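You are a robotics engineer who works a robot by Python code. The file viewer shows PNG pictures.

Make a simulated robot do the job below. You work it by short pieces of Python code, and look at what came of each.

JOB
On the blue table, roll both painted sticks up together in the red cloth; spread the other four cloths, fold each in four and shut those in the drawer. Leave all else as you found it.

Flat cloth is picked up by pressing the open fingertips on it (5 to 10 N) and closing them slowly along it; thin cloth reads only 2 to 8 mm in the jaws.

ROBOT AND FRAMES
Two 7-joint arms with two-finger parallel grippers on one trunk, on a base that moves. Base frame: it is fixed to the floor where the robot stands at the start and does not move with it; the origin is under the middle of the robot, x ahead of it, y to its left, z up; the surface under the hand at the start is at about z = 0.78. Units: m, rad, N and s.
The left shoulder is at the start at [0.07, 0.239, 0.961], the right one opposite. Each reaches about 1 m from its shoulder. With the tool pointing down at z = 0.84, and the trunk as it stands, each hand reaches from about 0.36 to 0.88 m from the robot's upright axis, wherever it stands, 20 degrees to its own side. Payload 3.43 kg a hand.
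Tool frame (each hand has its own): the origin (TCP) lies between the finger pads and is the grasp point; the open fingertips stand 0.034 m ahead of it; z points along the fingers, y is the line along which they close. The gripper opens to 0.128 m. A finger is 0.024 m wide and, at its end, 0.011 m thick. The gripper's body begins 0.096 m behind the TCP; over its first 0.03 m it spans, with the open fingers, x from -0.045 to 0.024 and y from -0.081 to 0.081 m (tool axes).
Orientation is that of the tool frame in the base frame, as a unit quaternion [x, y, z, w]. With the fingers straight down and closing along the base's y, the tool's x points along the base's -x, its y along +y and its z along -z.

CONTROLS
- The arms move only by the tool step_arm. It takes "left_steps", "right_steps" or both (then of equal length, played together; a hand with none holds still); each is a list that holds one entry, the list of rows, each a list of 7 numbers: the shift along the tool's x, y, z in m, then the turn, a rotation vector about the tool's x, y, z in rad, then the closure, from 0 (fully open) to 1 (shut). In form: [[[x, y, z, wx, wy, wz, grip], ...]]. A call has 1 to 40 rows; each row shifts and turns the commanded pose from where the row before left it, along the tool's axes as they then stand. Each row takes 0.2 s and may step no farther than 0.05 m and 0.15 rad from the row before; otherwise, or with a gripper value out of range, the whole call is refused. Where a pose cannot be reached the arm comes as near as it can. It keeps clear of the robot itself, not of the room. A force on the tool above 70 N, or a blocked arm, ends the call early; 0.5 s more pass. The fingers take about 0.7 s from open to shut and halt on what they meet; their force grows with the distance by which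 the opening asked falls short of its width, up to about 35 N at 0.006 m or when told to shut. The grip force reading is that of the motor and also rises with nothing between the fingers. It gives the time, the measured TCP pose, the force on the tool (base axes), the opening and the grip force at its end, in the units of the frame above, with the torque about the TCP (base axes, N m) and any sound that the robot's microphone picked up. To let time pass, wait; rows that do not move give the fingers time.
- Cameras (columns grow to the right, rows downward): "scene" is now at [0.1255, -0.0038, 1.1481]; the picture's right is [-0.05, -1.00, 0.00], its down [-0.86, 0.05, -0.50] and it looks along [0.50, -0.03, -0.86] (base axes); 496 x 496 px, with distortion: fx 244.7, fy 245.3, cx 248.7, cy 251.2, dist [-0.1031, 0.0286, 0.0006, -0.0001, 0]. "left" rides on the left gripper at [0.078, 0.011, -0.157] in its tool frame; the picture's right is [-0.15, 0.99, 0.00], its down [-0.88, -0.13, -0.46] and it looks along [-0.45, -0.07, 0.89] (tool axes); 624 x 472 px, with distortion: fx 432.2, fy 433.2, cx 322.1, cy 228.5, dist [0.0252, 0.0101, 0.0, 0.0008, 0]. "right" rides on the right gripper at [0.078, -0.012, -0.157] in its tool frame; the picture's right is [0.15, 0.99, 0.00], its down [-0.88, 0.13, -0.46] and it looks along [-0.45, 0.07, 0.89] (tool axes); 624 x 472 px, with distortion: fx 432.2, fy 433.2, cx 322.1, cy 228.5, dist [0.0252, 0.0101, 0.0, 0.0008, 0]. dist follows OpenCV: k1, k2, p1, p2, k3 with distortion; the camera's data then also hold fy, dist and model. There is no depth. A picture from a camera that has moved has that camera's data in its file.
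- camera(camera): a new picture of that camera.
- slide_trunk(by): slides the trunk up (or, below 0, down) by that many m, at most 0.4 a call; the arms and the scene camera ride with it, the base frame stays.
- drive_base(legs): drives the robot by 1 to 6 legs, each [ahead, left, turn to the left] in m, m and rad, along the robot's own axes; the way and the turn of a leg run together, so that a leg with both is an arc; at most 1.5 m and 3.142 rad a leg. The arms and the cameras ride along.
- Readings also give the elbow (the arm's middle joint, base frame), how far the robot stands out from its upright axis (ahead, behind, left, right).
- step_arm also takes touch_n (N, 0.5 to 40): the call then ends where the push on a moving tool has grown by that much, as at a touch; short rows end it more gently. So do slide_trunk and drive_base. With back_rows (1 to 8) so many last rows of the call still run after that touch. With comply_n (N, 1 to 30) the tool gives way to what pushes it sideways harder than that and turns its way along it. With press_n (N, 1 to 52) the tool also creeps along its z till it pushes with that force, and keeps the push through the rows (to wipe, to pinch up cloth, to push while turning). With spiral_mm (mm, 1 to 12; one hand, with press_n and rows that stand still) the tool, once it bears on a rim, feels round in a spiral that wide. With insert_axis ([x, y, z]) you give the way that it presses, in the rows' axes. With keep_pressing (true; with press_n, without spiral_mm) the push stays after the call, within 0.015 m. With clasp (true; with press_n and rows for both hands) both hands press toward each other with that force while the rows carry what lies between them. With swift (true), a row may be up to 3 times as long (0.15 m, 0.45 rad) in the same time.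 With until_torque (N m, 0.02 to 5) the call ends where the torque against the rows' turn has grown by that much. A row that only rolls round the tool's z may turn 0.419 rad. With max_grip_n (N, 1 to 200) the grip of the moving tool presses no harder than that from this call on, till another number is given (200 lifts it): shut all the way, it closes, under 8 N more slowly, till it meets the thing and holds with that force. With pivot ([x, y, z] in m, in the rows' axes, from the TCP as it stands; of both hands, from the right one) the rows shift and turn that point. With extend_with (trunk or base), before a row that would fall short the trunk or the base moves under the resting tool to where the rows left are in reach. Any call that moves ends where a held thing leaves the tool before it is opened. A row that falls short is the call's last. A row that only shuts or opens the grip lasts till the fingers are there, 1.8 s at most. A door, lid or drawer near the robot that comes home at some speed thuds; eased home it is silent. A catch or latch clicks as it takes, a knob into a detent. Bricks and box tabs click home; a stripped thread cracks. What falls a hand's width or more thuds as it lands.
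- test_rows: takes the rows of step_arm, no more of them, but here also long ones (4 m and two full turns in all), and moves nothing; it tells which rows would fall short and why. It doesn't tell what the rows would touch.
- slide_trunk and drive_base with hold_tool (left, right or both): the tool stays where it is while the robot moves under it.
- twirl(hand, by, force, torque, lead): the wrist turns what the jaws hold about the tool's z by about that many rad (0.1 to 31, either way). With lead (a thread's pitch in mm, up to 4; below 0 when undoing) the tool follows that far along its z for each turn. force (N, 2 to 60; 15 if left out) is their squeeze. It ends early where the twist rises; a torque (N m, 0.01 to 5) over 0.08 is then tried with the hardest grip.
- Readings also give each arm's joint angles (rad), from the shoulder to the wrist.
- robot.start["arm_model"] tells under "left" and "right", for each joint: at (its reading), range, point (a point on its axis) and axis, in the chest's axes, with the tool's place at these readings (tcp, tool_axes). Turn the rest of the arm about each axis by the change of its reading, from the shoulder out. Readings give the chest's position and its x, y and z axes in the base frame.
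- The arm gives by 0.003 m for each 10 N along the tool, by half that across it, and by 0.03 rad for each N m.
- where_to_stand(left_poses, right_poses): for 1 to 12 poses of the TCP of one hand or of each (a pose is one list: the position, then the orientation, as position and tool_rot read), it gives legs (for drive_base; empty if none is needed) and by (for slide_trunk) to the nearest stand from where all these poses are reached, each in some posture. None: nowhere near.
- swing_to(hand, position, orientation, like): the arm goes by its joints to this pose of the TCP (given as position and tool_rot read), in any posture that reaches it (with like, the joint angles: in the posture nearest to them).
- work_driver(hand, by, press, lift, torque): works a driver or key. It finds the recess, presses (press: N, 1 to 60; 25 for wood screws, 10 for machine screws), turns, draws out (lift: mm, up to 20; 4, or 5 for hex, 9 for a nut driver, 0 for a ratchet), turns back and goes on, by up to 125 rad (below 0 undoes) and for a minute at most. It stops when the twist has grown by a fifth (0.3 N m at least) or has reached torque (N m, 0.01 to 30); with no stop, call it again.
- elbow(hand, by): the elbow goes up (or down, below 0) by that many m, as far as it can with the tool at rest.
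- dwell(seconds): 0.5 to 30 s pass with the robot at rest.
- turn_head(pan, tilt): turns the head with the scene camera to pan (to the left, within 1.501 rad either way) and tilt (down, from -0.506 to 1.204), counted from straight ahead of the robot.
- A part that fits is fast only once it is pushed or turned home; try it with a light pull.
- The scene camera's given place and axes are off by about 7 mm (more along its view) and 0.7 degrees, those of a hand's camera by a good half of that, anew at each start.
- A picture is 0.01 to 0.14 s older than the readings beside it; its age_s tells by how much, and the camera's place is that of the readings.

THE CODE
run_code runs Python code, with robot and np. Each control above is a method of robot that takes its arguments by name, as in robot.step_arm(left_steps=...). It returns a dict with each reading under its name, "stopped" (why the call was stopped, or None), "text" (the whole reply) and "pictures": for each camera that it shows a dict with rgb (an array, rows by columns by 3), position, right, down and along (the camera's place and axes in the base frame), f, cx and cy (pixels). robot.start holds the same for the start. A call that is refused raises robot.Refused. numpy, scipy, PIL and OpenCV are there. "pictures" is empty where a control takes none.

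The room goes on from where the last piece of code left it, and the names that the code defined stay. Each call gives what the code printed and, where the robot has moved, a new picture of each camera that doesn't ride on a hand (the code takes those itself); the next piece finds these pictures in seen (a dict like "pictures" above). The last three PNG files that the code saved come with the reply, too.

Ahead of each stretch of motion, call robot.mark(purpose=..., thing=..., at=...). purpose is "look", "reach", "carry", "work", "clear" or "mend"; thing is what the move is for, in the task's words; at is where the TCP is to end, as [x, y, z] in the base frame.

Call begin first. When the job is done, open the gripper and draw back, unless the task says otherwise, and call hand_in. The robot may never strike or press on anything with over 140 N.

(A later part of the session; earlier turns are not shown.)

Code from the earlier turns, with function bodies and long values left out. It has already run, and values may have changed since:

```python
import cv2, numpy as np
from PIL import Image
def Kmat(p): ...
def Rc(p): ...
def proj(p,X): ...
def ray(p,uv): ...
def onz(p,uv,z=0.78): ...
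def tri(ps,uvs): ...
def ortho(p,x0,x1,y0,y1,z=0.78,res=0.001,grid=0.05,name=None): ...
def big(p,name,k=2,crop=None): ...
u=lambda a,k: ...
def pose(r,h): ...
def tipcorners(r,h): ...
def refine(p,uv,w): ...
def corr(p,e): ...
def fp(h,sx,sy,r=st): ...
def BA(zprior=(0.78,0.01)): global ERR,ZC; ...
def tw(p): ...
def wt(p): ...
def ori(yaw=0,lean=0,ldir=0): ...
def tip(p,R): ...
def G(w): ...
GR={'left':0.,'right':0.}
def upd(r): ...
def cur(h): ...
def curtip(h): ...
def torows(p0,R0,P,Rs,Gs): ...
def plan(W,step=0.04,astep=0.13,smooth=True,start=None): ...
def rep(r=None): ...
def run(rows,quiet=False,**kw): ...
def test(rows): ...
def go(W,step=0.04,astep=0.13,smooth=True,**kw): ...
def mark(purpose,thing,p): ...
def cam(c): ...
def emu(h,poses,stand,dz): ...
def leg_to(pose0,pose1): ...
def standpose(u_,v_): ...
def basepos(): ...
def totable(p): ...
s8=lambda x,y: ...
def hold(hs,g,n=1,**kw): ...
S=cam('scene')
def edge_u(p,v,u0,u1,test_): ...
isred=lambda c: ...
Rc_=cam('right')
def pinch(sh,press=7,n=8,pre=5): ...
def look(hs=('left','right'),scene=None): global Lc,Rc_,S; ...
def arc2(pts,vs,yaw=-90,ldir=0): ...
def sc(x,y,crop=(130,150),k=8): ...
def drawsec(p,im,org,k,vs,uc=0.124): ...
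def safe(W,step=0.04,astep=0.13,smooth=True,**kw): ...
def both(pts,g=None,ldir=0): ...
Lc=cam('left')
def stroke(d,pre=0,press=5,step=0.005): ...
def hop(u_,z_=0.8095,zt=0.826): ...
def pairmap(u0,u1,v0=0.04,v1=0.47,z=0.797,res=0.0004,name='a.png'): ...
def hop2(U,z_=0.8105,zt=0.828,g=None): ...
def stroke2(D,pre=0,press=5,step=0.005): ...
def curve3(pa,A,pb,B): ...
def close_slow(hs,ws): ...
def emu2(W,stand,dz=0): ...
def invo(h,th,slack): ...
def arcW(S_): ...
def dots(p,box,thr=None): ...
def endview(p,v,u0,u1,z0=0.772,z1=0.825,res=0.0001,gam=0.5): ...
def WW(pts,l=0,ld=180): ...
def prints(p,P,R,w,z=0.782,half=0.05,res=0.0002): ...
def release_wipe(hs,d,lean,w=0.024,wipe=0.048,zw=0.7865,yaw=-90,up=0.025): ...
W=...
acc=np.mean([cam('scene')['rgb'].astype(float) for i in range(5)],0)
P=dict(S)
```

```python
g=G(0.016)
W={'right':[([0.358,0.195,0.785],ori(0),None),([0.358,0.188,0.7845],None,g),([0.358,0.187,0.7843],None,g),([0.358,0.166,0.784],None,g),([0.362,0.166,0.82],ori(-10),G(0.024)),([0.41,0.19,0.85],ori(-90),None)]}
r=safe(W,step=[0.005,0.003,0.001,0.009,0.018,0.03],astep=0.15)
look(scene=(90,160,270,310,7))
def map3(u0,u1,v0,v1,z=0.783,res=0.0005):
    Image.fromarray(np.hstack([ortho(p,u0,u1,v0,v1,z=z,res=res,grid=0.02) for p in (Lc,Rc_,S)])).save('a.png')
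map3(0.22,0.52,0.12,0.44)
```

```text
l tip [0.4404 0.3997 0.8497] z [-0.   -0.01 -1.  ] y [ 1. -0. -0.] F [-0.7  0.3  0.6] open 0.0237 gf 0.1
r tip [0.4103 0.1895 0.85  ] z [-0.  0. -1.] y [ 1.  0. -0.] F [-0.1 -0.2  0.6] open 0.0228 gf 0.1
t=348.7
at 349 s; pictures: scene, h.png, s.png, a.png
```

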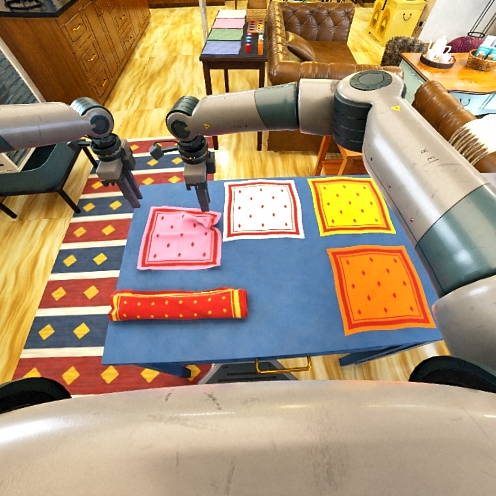

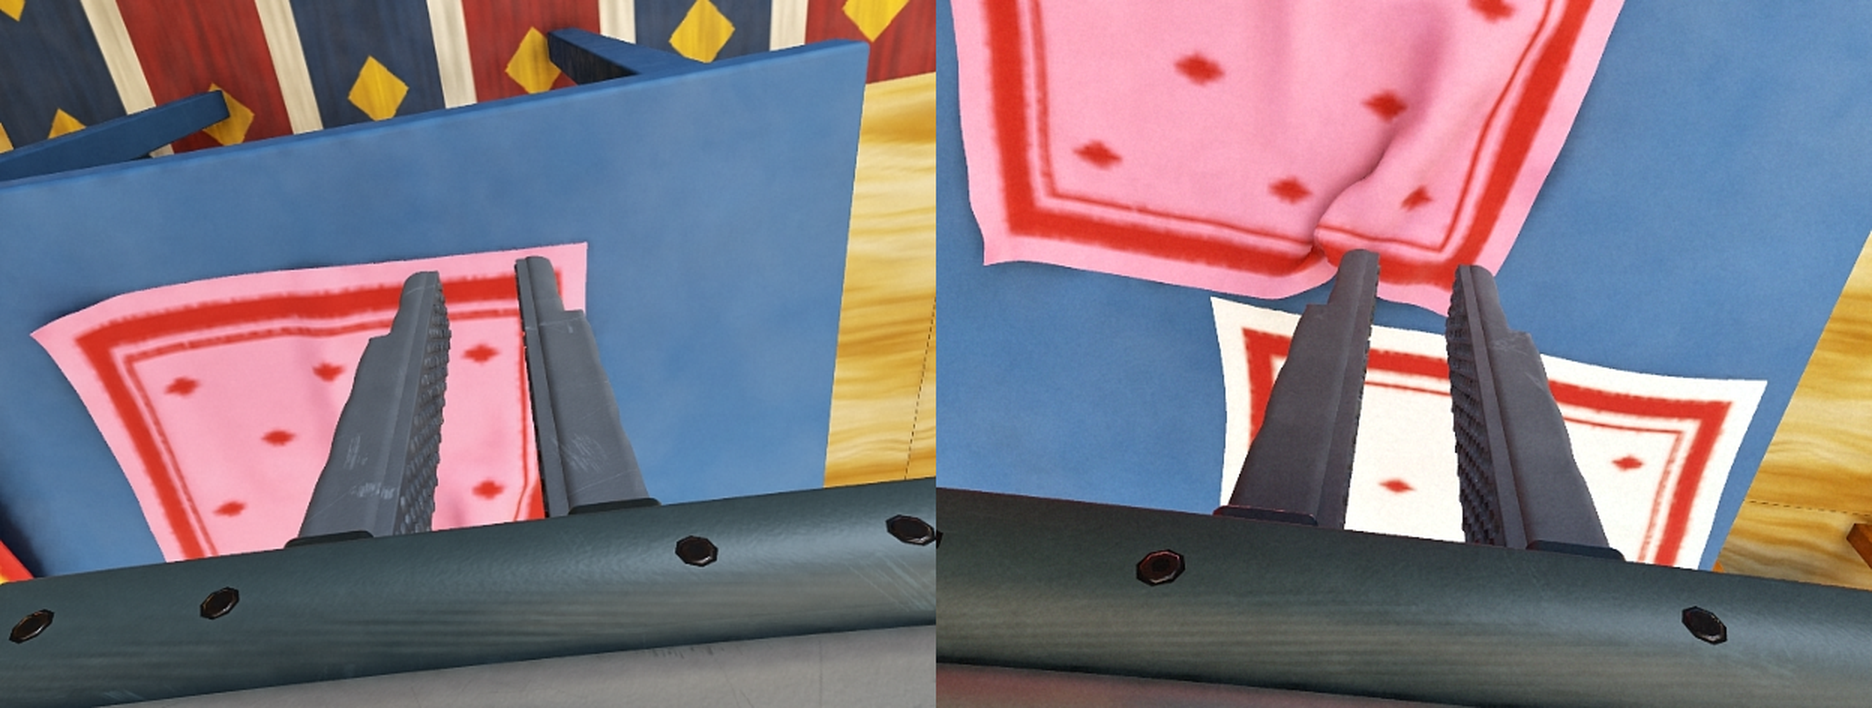

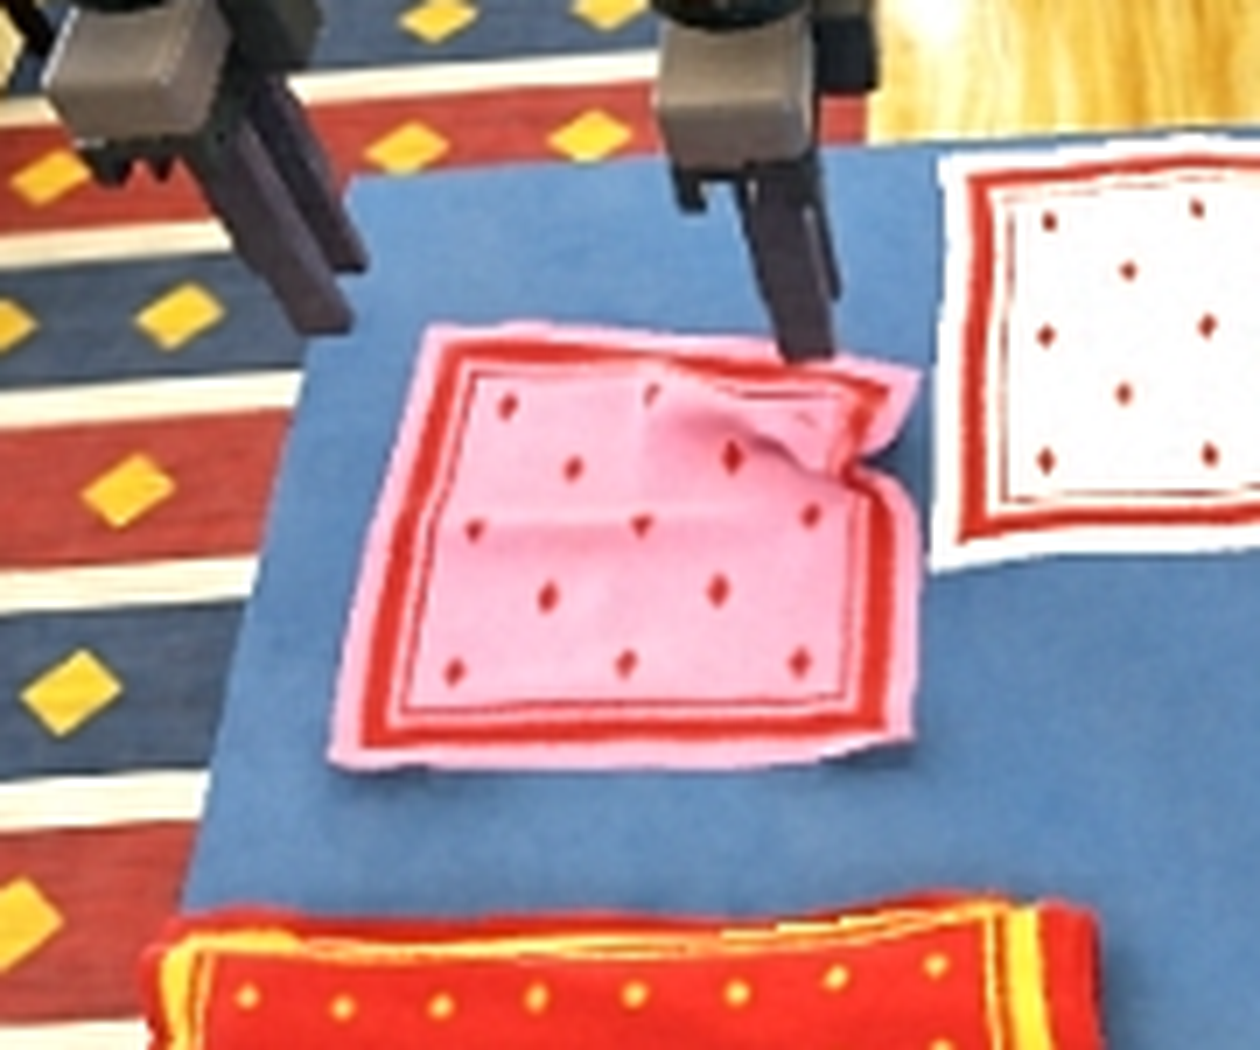

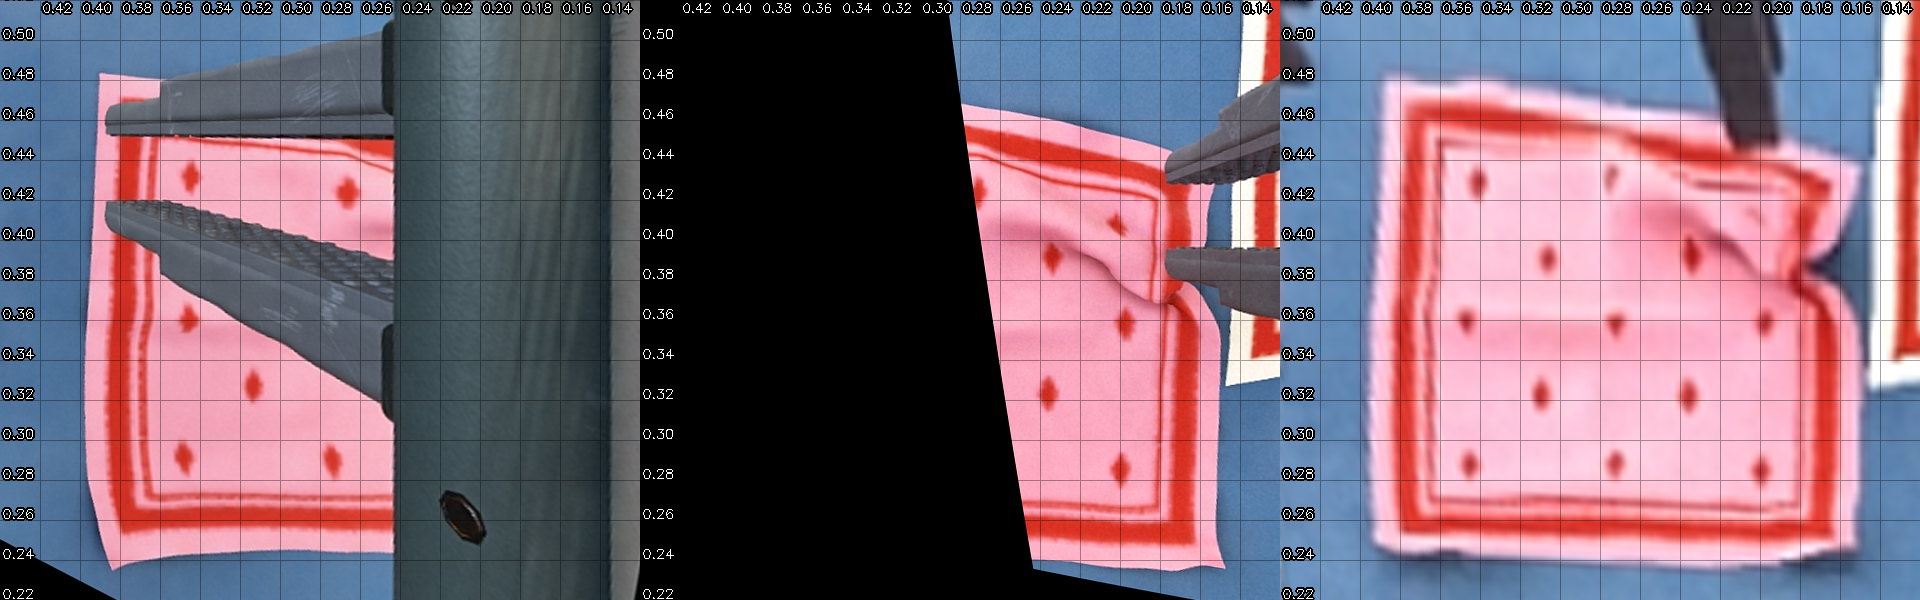

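```python
mark('work','pink cloth',[0.473,0.175,0.782])
W={'right':[([0.429,0.176,0.805],ori(-90),G(0.003)),([0.431,0.172,0.783],None,None)],'left':[([0.465,0.38,0.835],None,None),([0.468,0.372,0.825],None,None)]}
r=safe(W,step=[0.022,0.009])
p,R=cur('right');e=R.inv().apply([0.043,0.003,0])/6
r=run({'right':[[0,0,0.0004,0,0,0,GR['right']]]*3+[[float(e[0]),float(e[1]),0,0,0,0,GR['right']]]*6},press_n=3,quiet=True);rep(r)
mark('reach','pink cloth',[0.47,0.175,0.785])
r=safe({'right':[([0.474,0.175,0.80],None,None),([0.47,0.176,0.825],None,G(0.024))]},step=0.014)
look(scene=(90,160,270,310,7))
map3(0.22,0.52,0.12,0.44)
```

```text
l tip [0.4678 0.372  0.8252] z [-0.   -0.01 -1.  ] y [ 1. -0. -0.] F [-0.   0.5  0.9] open 0.0237 gf 0.2
r tip [0.4308 0.1718 0.7828] z [-0. -0. -1.] y [ 1. -0. -0.] F [ 0.2 -0.1  1.3] open 0.0028 gf 0.0
t=350.7
l tip [0.4674 0.3721 0.8255] z [-0.   -0.01 -1.  ] y [ 1. -0. -0.] F [-0.2  0.6  1. ] open 0.0237 gf 0.1
r tip [0.4737 0.175  0.7814] z [-0. -0. -1.] y [ 1. -0. -0.] F [-1.5 -0.3  4.4] open 0.0028 gf 0.1
l tip [0.4677 0.3721 0.8254] z [-0.   -0.01 -1.  ] y [ 1. -0. -0.] F [-0.2  0.4  1.1] open 0.0237 gf 0.1
r tip [0.4706 0.1758 0.824 ] z [ 0. -0. -1.] y [ 1. -0.  0.] F [0.3 0.2 0.1] open 0.0248 gf 0.1
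t=355.2
at 355 s; pictures: scene, h.png, s.png, a.png
```

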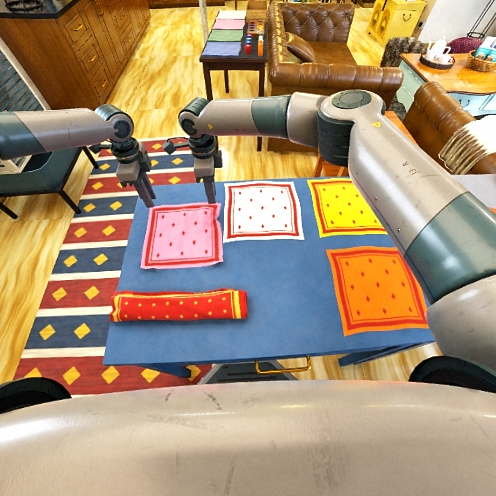

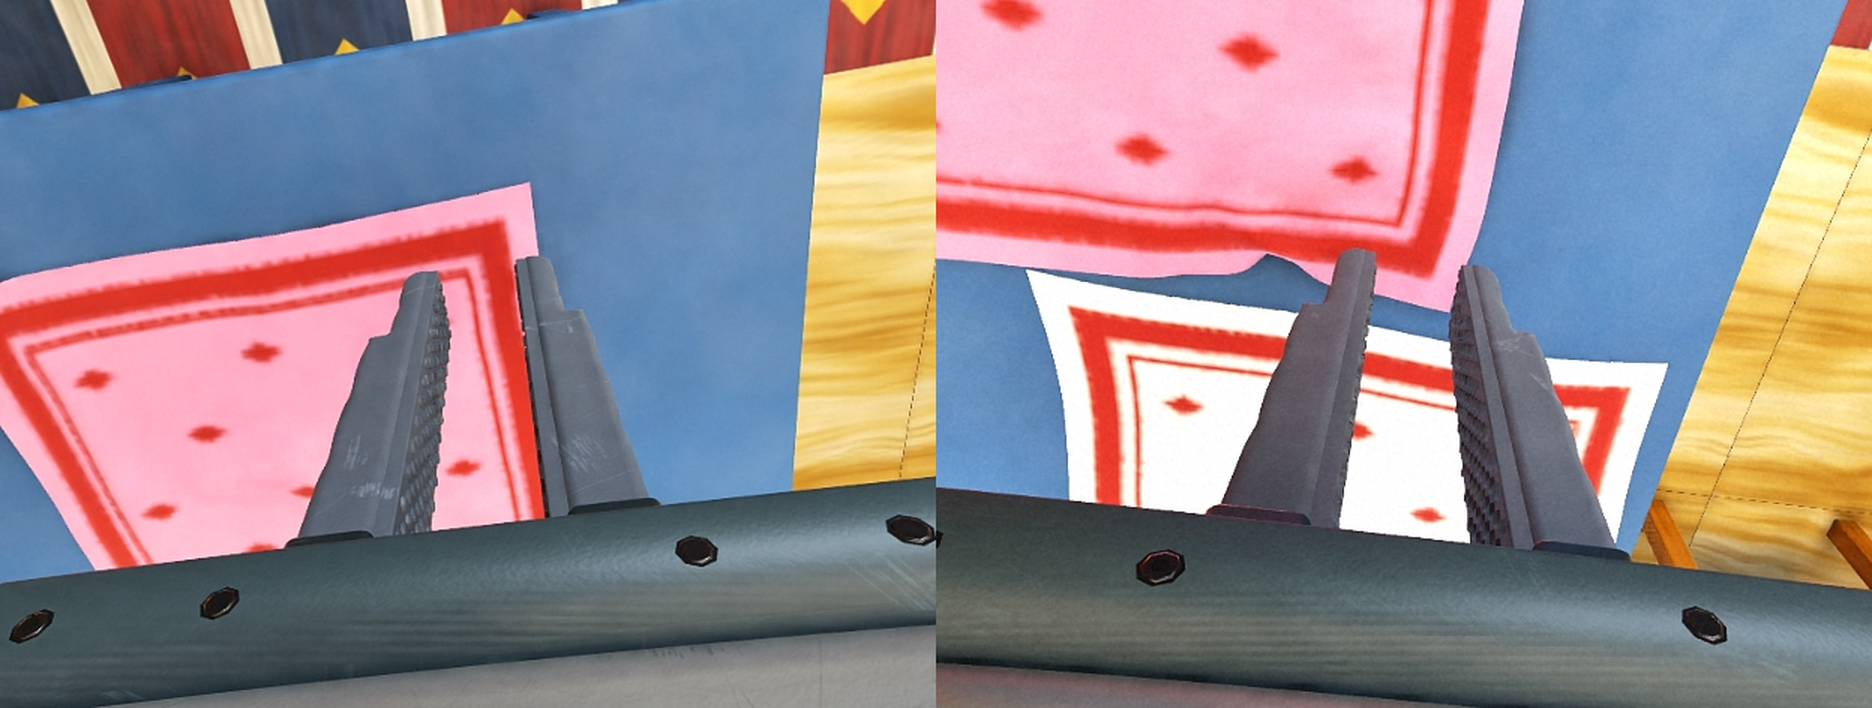

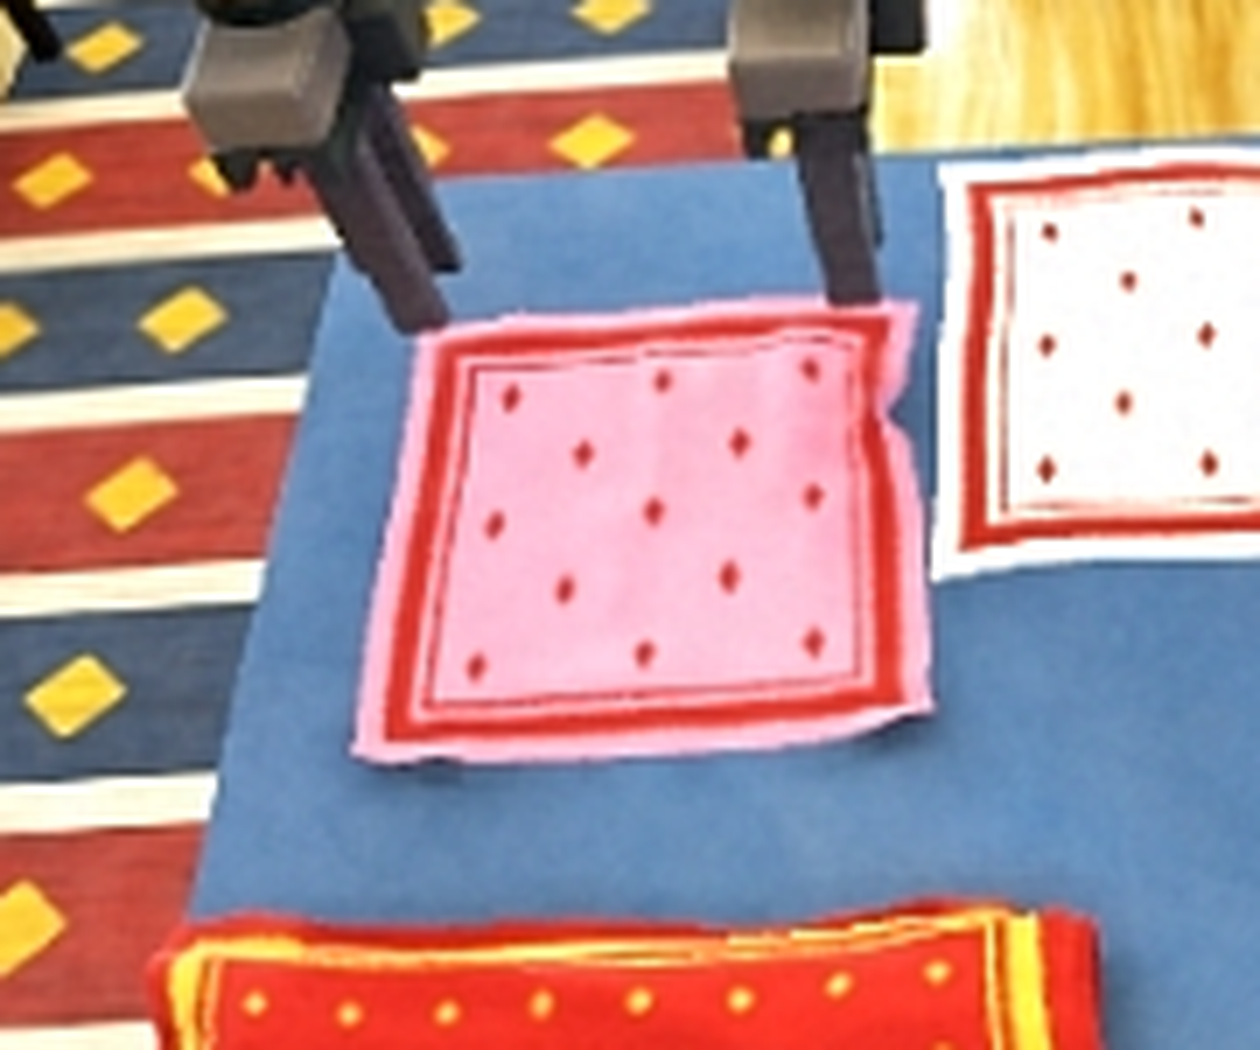

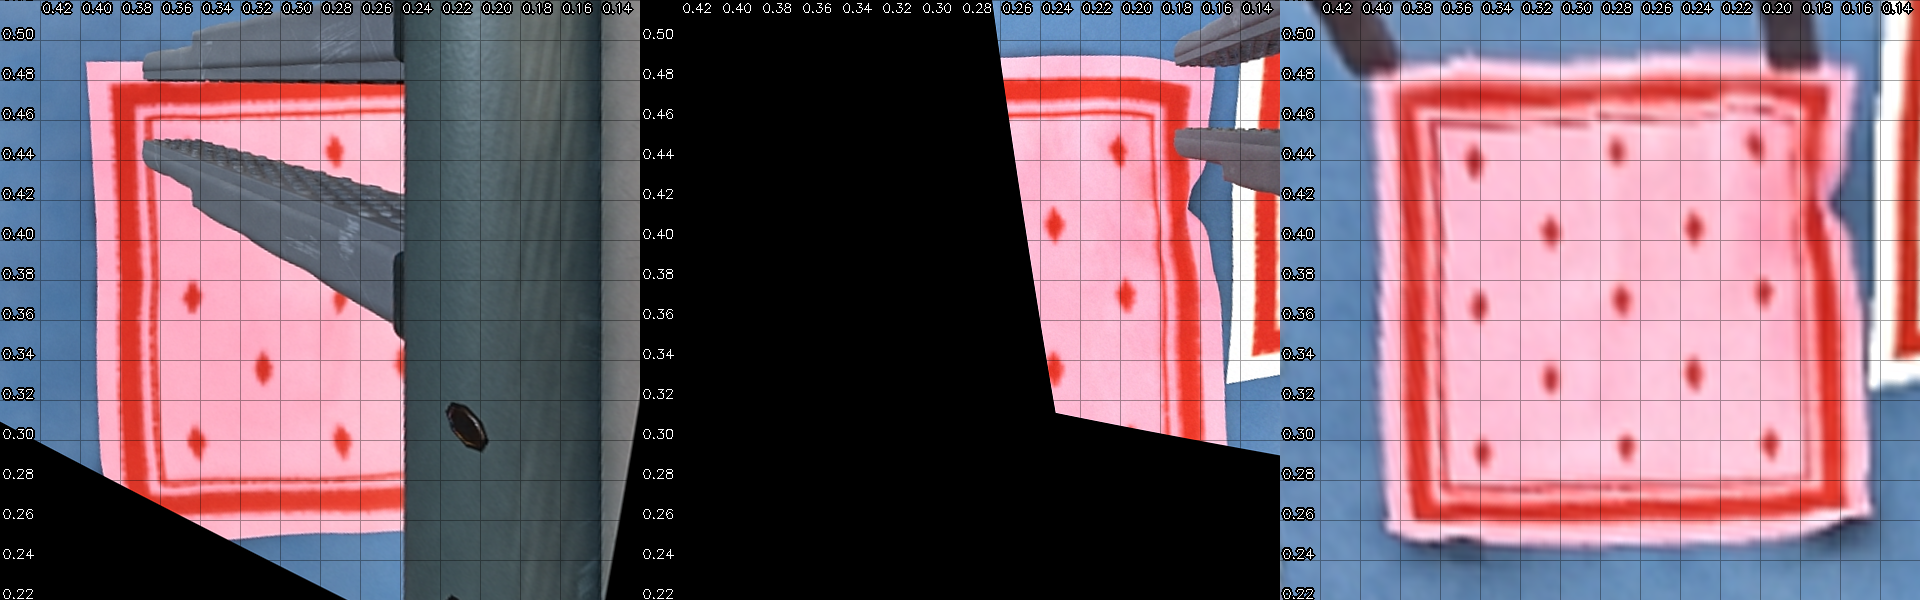

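```python
VS={'left':0.370,'right':0.178}
W={'left':[([0.477,0.370,0.80],ori(-90),None),([0.4772,0.370,0.7835],None,None)],'right':[([0.476,0.178,0.80],ori(-92),None),([0.476,0.178,0.7835],None,None)]}
r=safe(W,step=[0.016,0.009])
mark('work','pink cloth',[0.281,0.178,0.797])
r=pinch({'left':[-0.012,0,0],'right':[-0.012,0,0]},pre=3,n=6)
look()
```

```text
l tip [0.4772 0.3704 0.7834] z [-0.  0. -1.] y [ 1. -0. -0.] F [-0.1 -0.1  0.8] open 0.0237 gf 0.1
r tip [0.4757 0.178  0.7836] z [ 0.  0. -1.] y [ 1.   -0.03  0.  ] F [0.9 0.2 0.5] open 0.0248 gf 0.0
t=356.8
  t=359.2 left joints allow a turn about the tool's z of: [2.094, -3.665] | right joints allow a turn about the tool's z of: [3.316, -2.443]
l tip [0.4663 0.3687 0.7815] z [ 0.  0. -1.] y [ 1. -0.  0.] F [ 1.5 -0.3  6.7] open 0.0 gf 1.3
r tip [0.465  0.1787 0.7814] z [ 0.01  0.   -1.  ] y [ 1.   -0.03  0.01] F [ 2.4 -0.3  7. ] open 0.0 gf 2.4
at 359 s; pictures: scene, h.png
```

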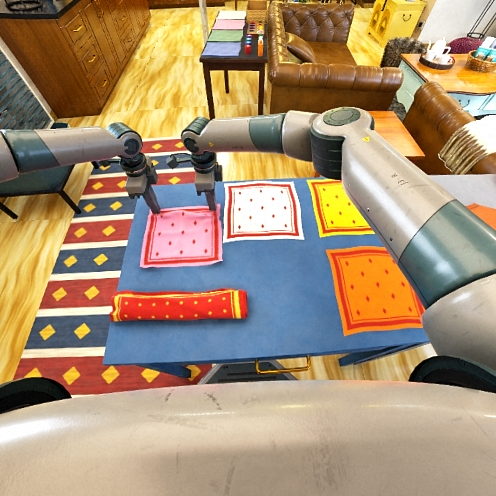

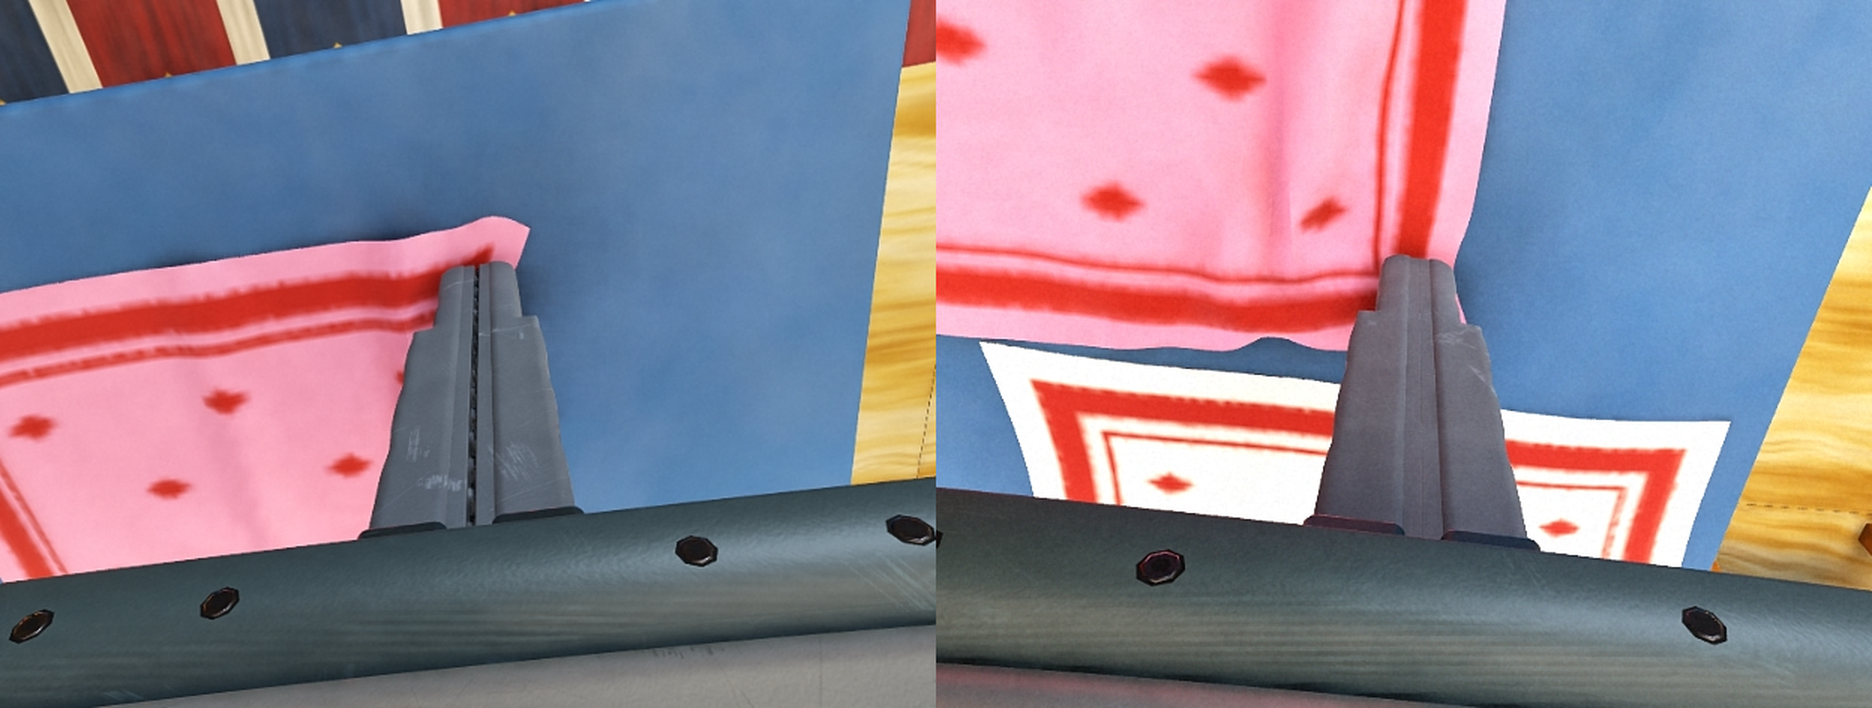

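```python
mark('mend','pink cloth',[0.37,0.177,0.785])
VS={'left':0.369,'right':0.177}
W={h:[([0.466,VS[h],0.80],None,None),([0.43,VS[h],0.822],ori(-90),G(0.04)),([0.372,VS[h],0.818],None,None)] for h in VS}
r=safe(W,step=[0.012,0.022,0.025])
look(scene=(90,160,270,310,7))
map3(0.22,0.52,0.12,0.44)
```

```text
l tip [0.372  0.3704 0.8157] z [-0.  0. -1.] y [ 1.  0. -0.] F [ 0.4 -0.   0.6] open 0.0398 gf 0.1
r tip [0.3718 0.1765 0.8158] z [-0.01 -0.   -1.  ] y [ 1.   -0.   -0.01] F [-0.   0.7  0.7] open 0.04 gf 0.1
t=361.3
at 361 s; pictures: scene, h.png, s.png, a.png
```

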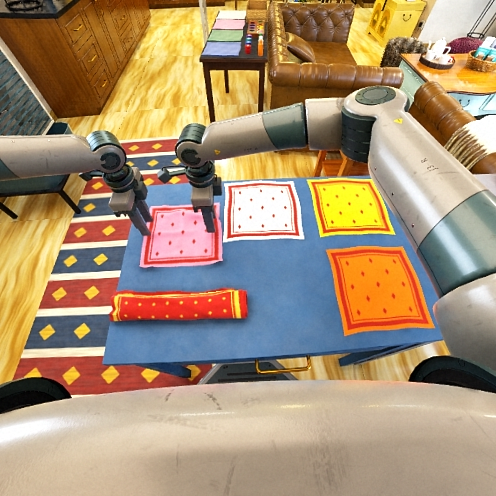

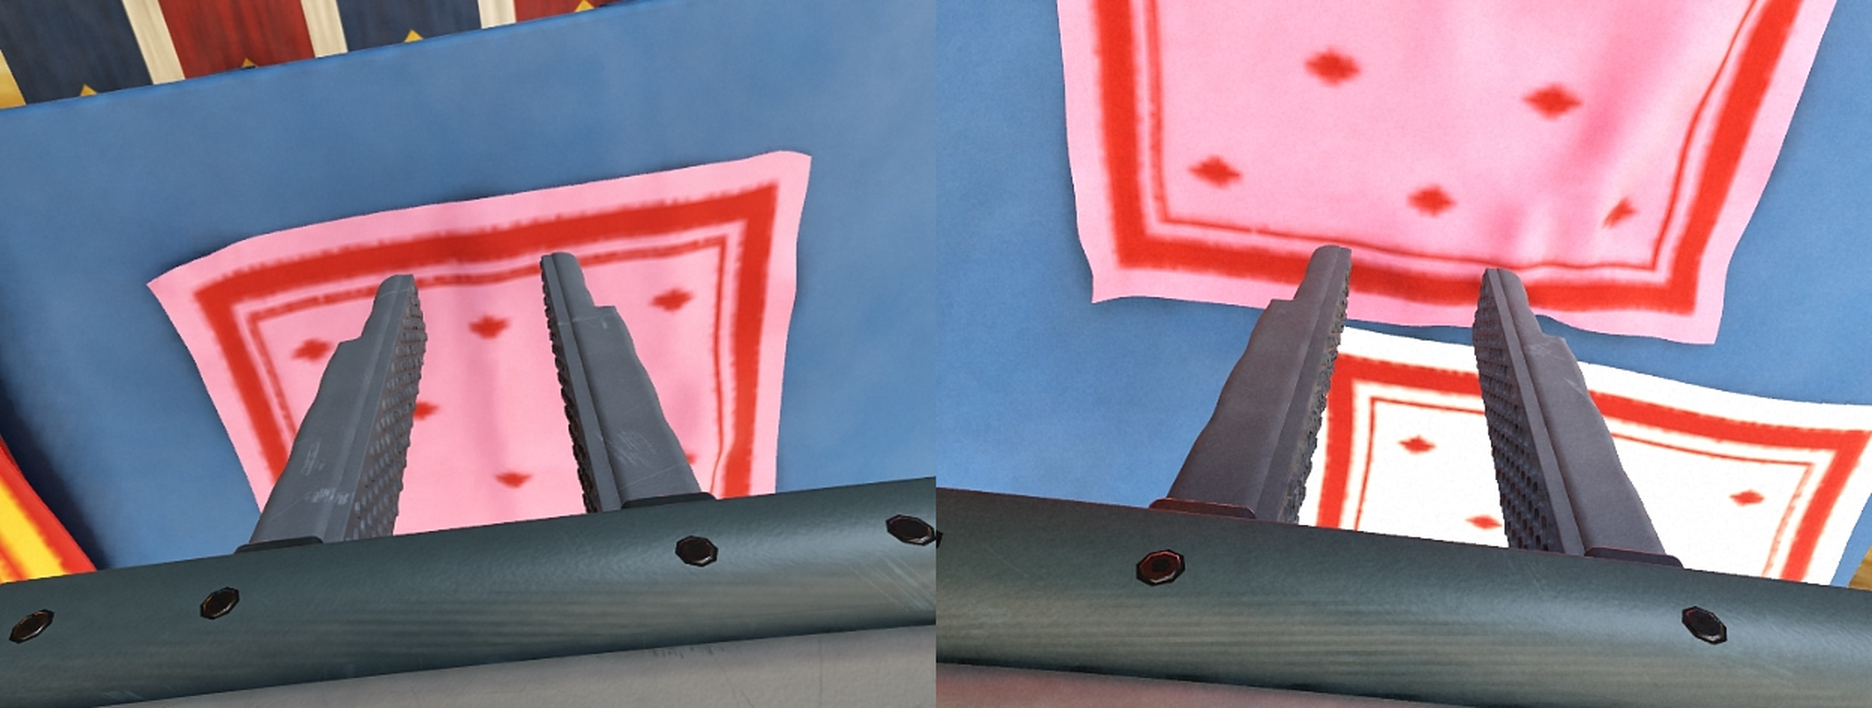

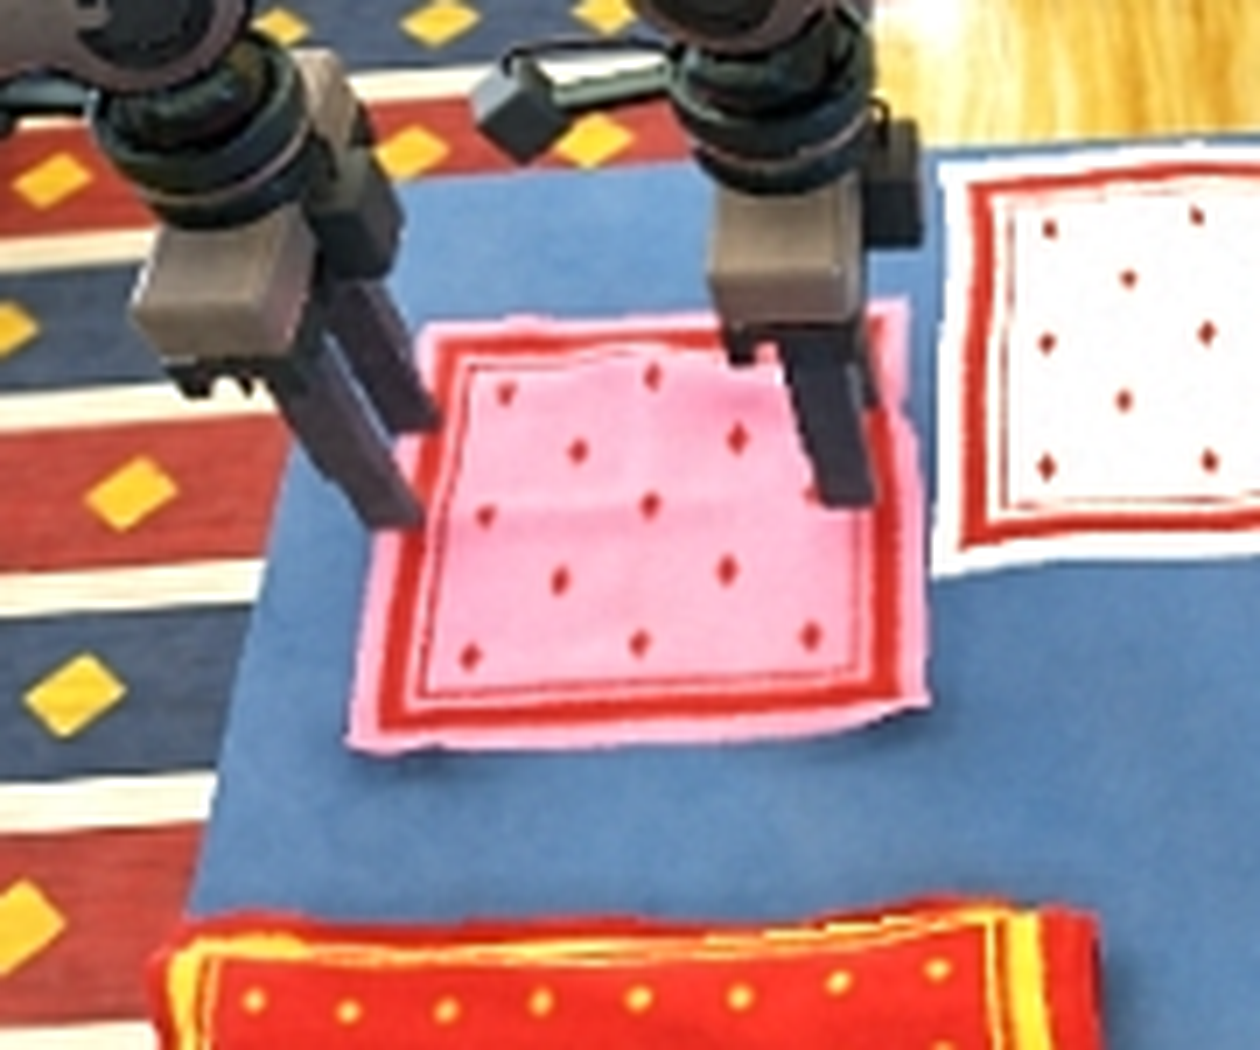

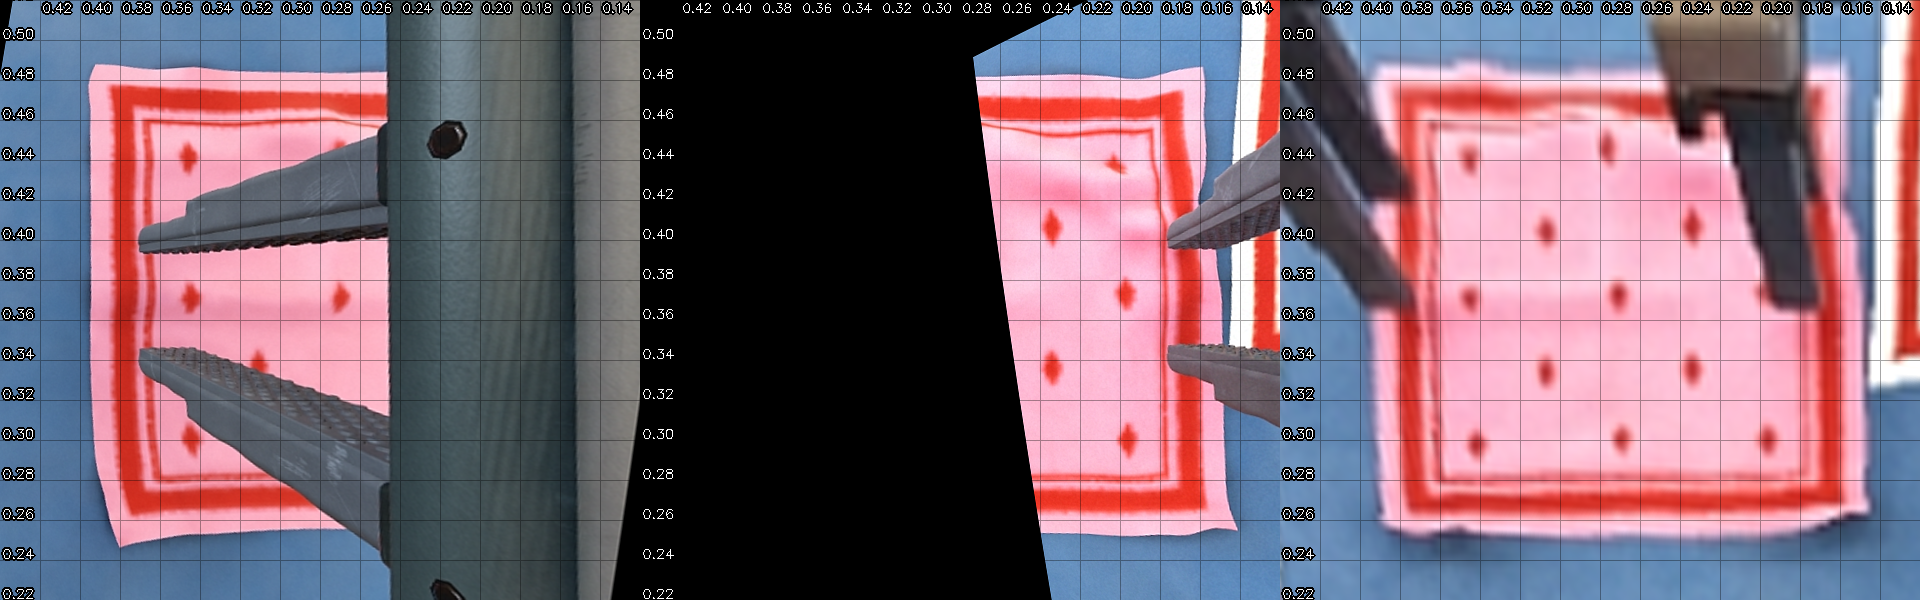

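```python
VS={'left':0.368,'right':0.177}
r=safe({'left':[([0.371,0.368,0.797],ori(-90),None),([0.371,0.368,0.7832],None,None)],'right':[([0.373,0.177,0.797],ori(-90),None),([0.373,0.177,0.7832],None,None)]},step=[0.014,0.008])
mark('work','pink cloth',[0.372,0.177,0.91])
r=pinch({'left':[0,0,0],'right':[0,0,0]},pre=4,n=9,press=8)
look(scene=(90,160,270,310,7))
```

```text
l tip [0.3703 0.3677 0.7825] z [ 0.  0. -1.] y [1. 0. 0.] F [-0.1  0.4  1.3] open 0.0398 gf 0.1
r tip [0.3721 0.1774 0.7832] z [-0. -0. -1.] y [ 1. -0. -0.] F [ 0.5 -0.5  0.9] open 0.04 gf 0.1
t=362.8
  t=367.8 left joints allow a turn about the tool's z of: [2.443, -3.491] | right joints allow a turn about the tool's z of: [3.142, -2.793]
l tip [0.3708 0.3678 0.7814] z [ 0. -0. -1.] y [1. 0. 0.] F [-0.6 -0.1  8.9] open 0.0018 gf 34.9
r tip [0.3727 0.1774 0.7813] z [ 0. -0. -1.] y [ 1. -0.  0.] F [ 0.1 -1.1  7.8] open 0.0018 gf 34.8
at 368 s; pictures: scene, h.png, s.png
```

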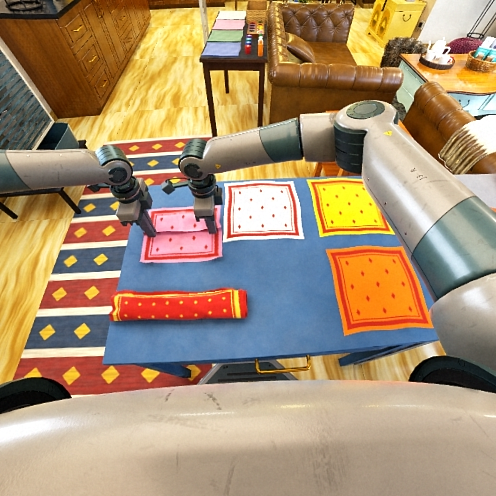

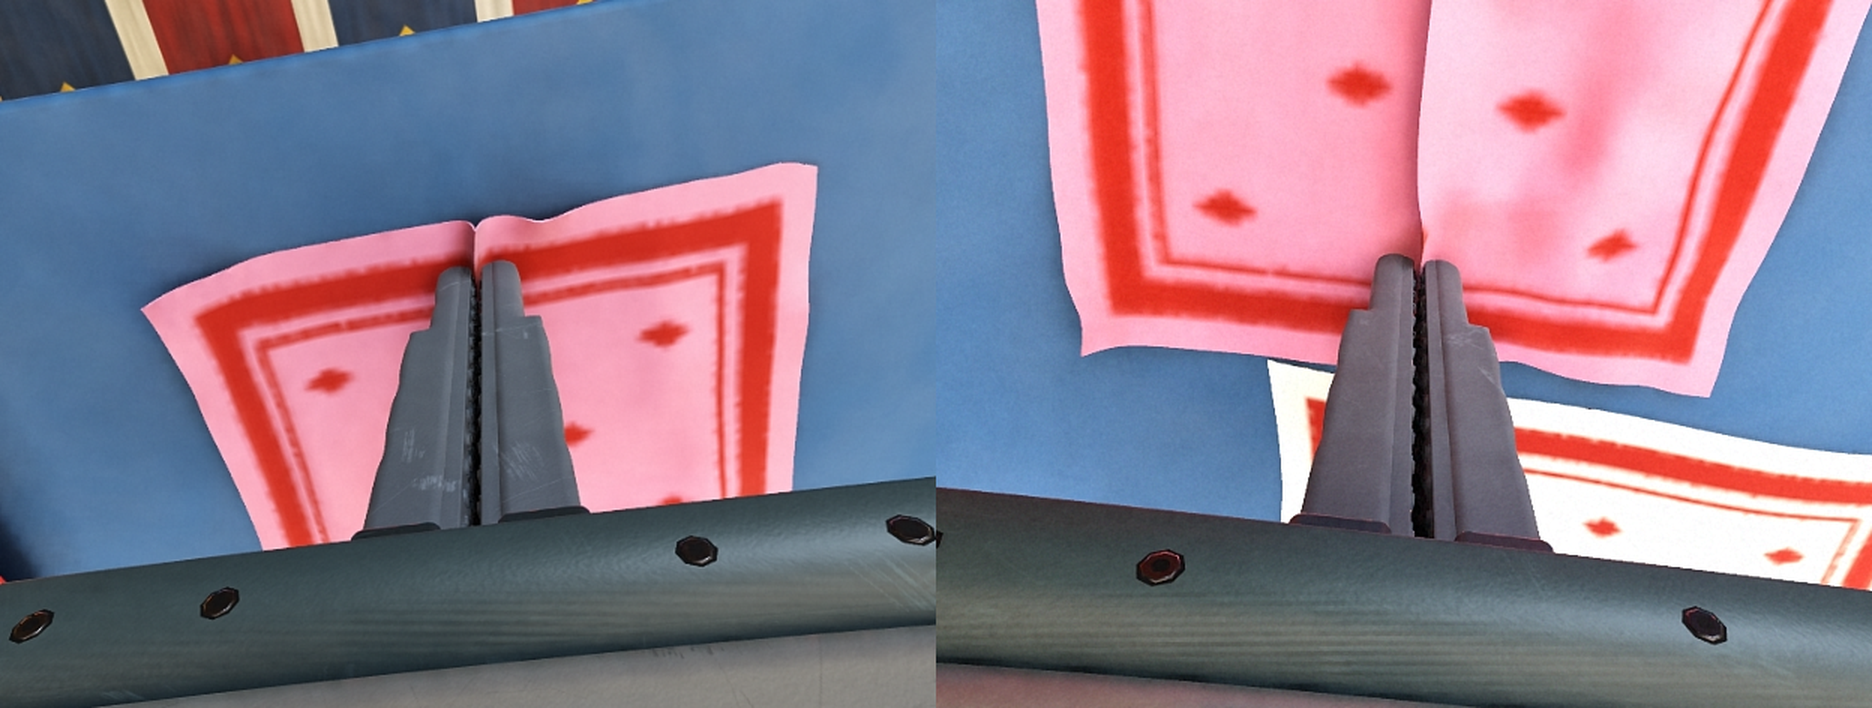

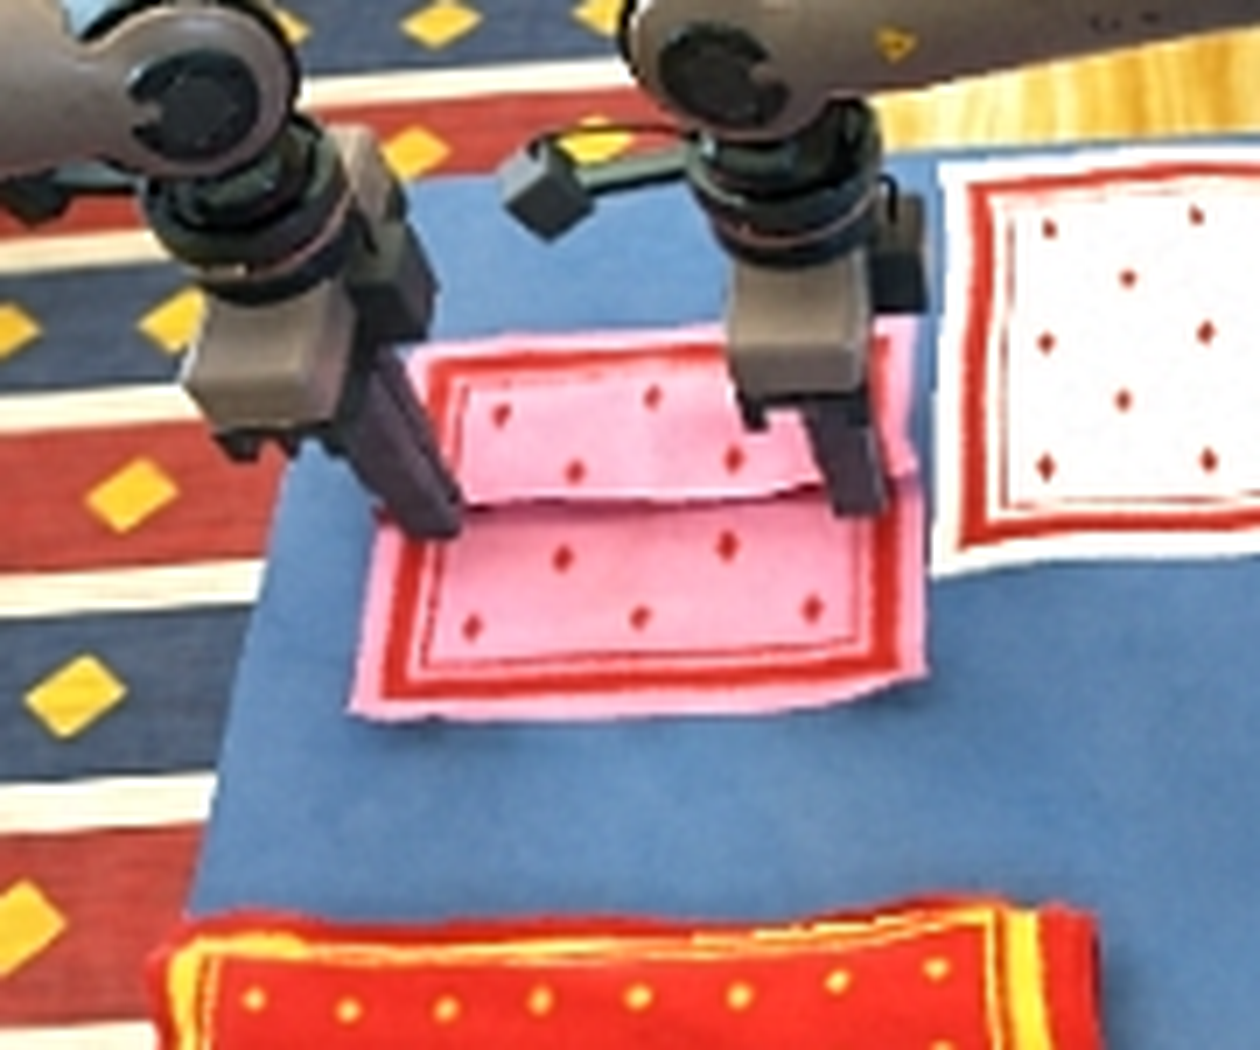

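```python
VS={'left':0.375,'right':0.183};DU={'left':0,'right':0}
W={'left':[([0.371,0.369,0.82],None,None),([0.385,0.375,0.875],ori(-90,6,180),None),([0.40,0.375,0.902],ori(-90,12,180),None)],
   'right':[([0.3725,0.1775,0.82],None,None),([0.385,0.183,0.875],ori(-90,6,180),None),([0.40,0.183,0.902],ori(-90,12,180),None)]}
r=safe(W,step=[0.018,0.024,0.02])
look(scene=(90,140,270,290,7))
```

```text
l tip [0.3999 0.3752 0.899 ] z [ 0.2   0.   -0.98] y [ 0.98 -0.    0.2 ] F [-0.   0.6 -0.4] open 0.0018 gf 34.9
r tip [0.4001 0.1825 0.898 ] z [ 0.2  -0.   -0.98] y [0.98 0.01 0.2 ] F [-0.1 -1.2 -0.4] open 0.0018 gf 35.3
t=370.2
at 371 s; pictures: scene, h.png, s.png
```

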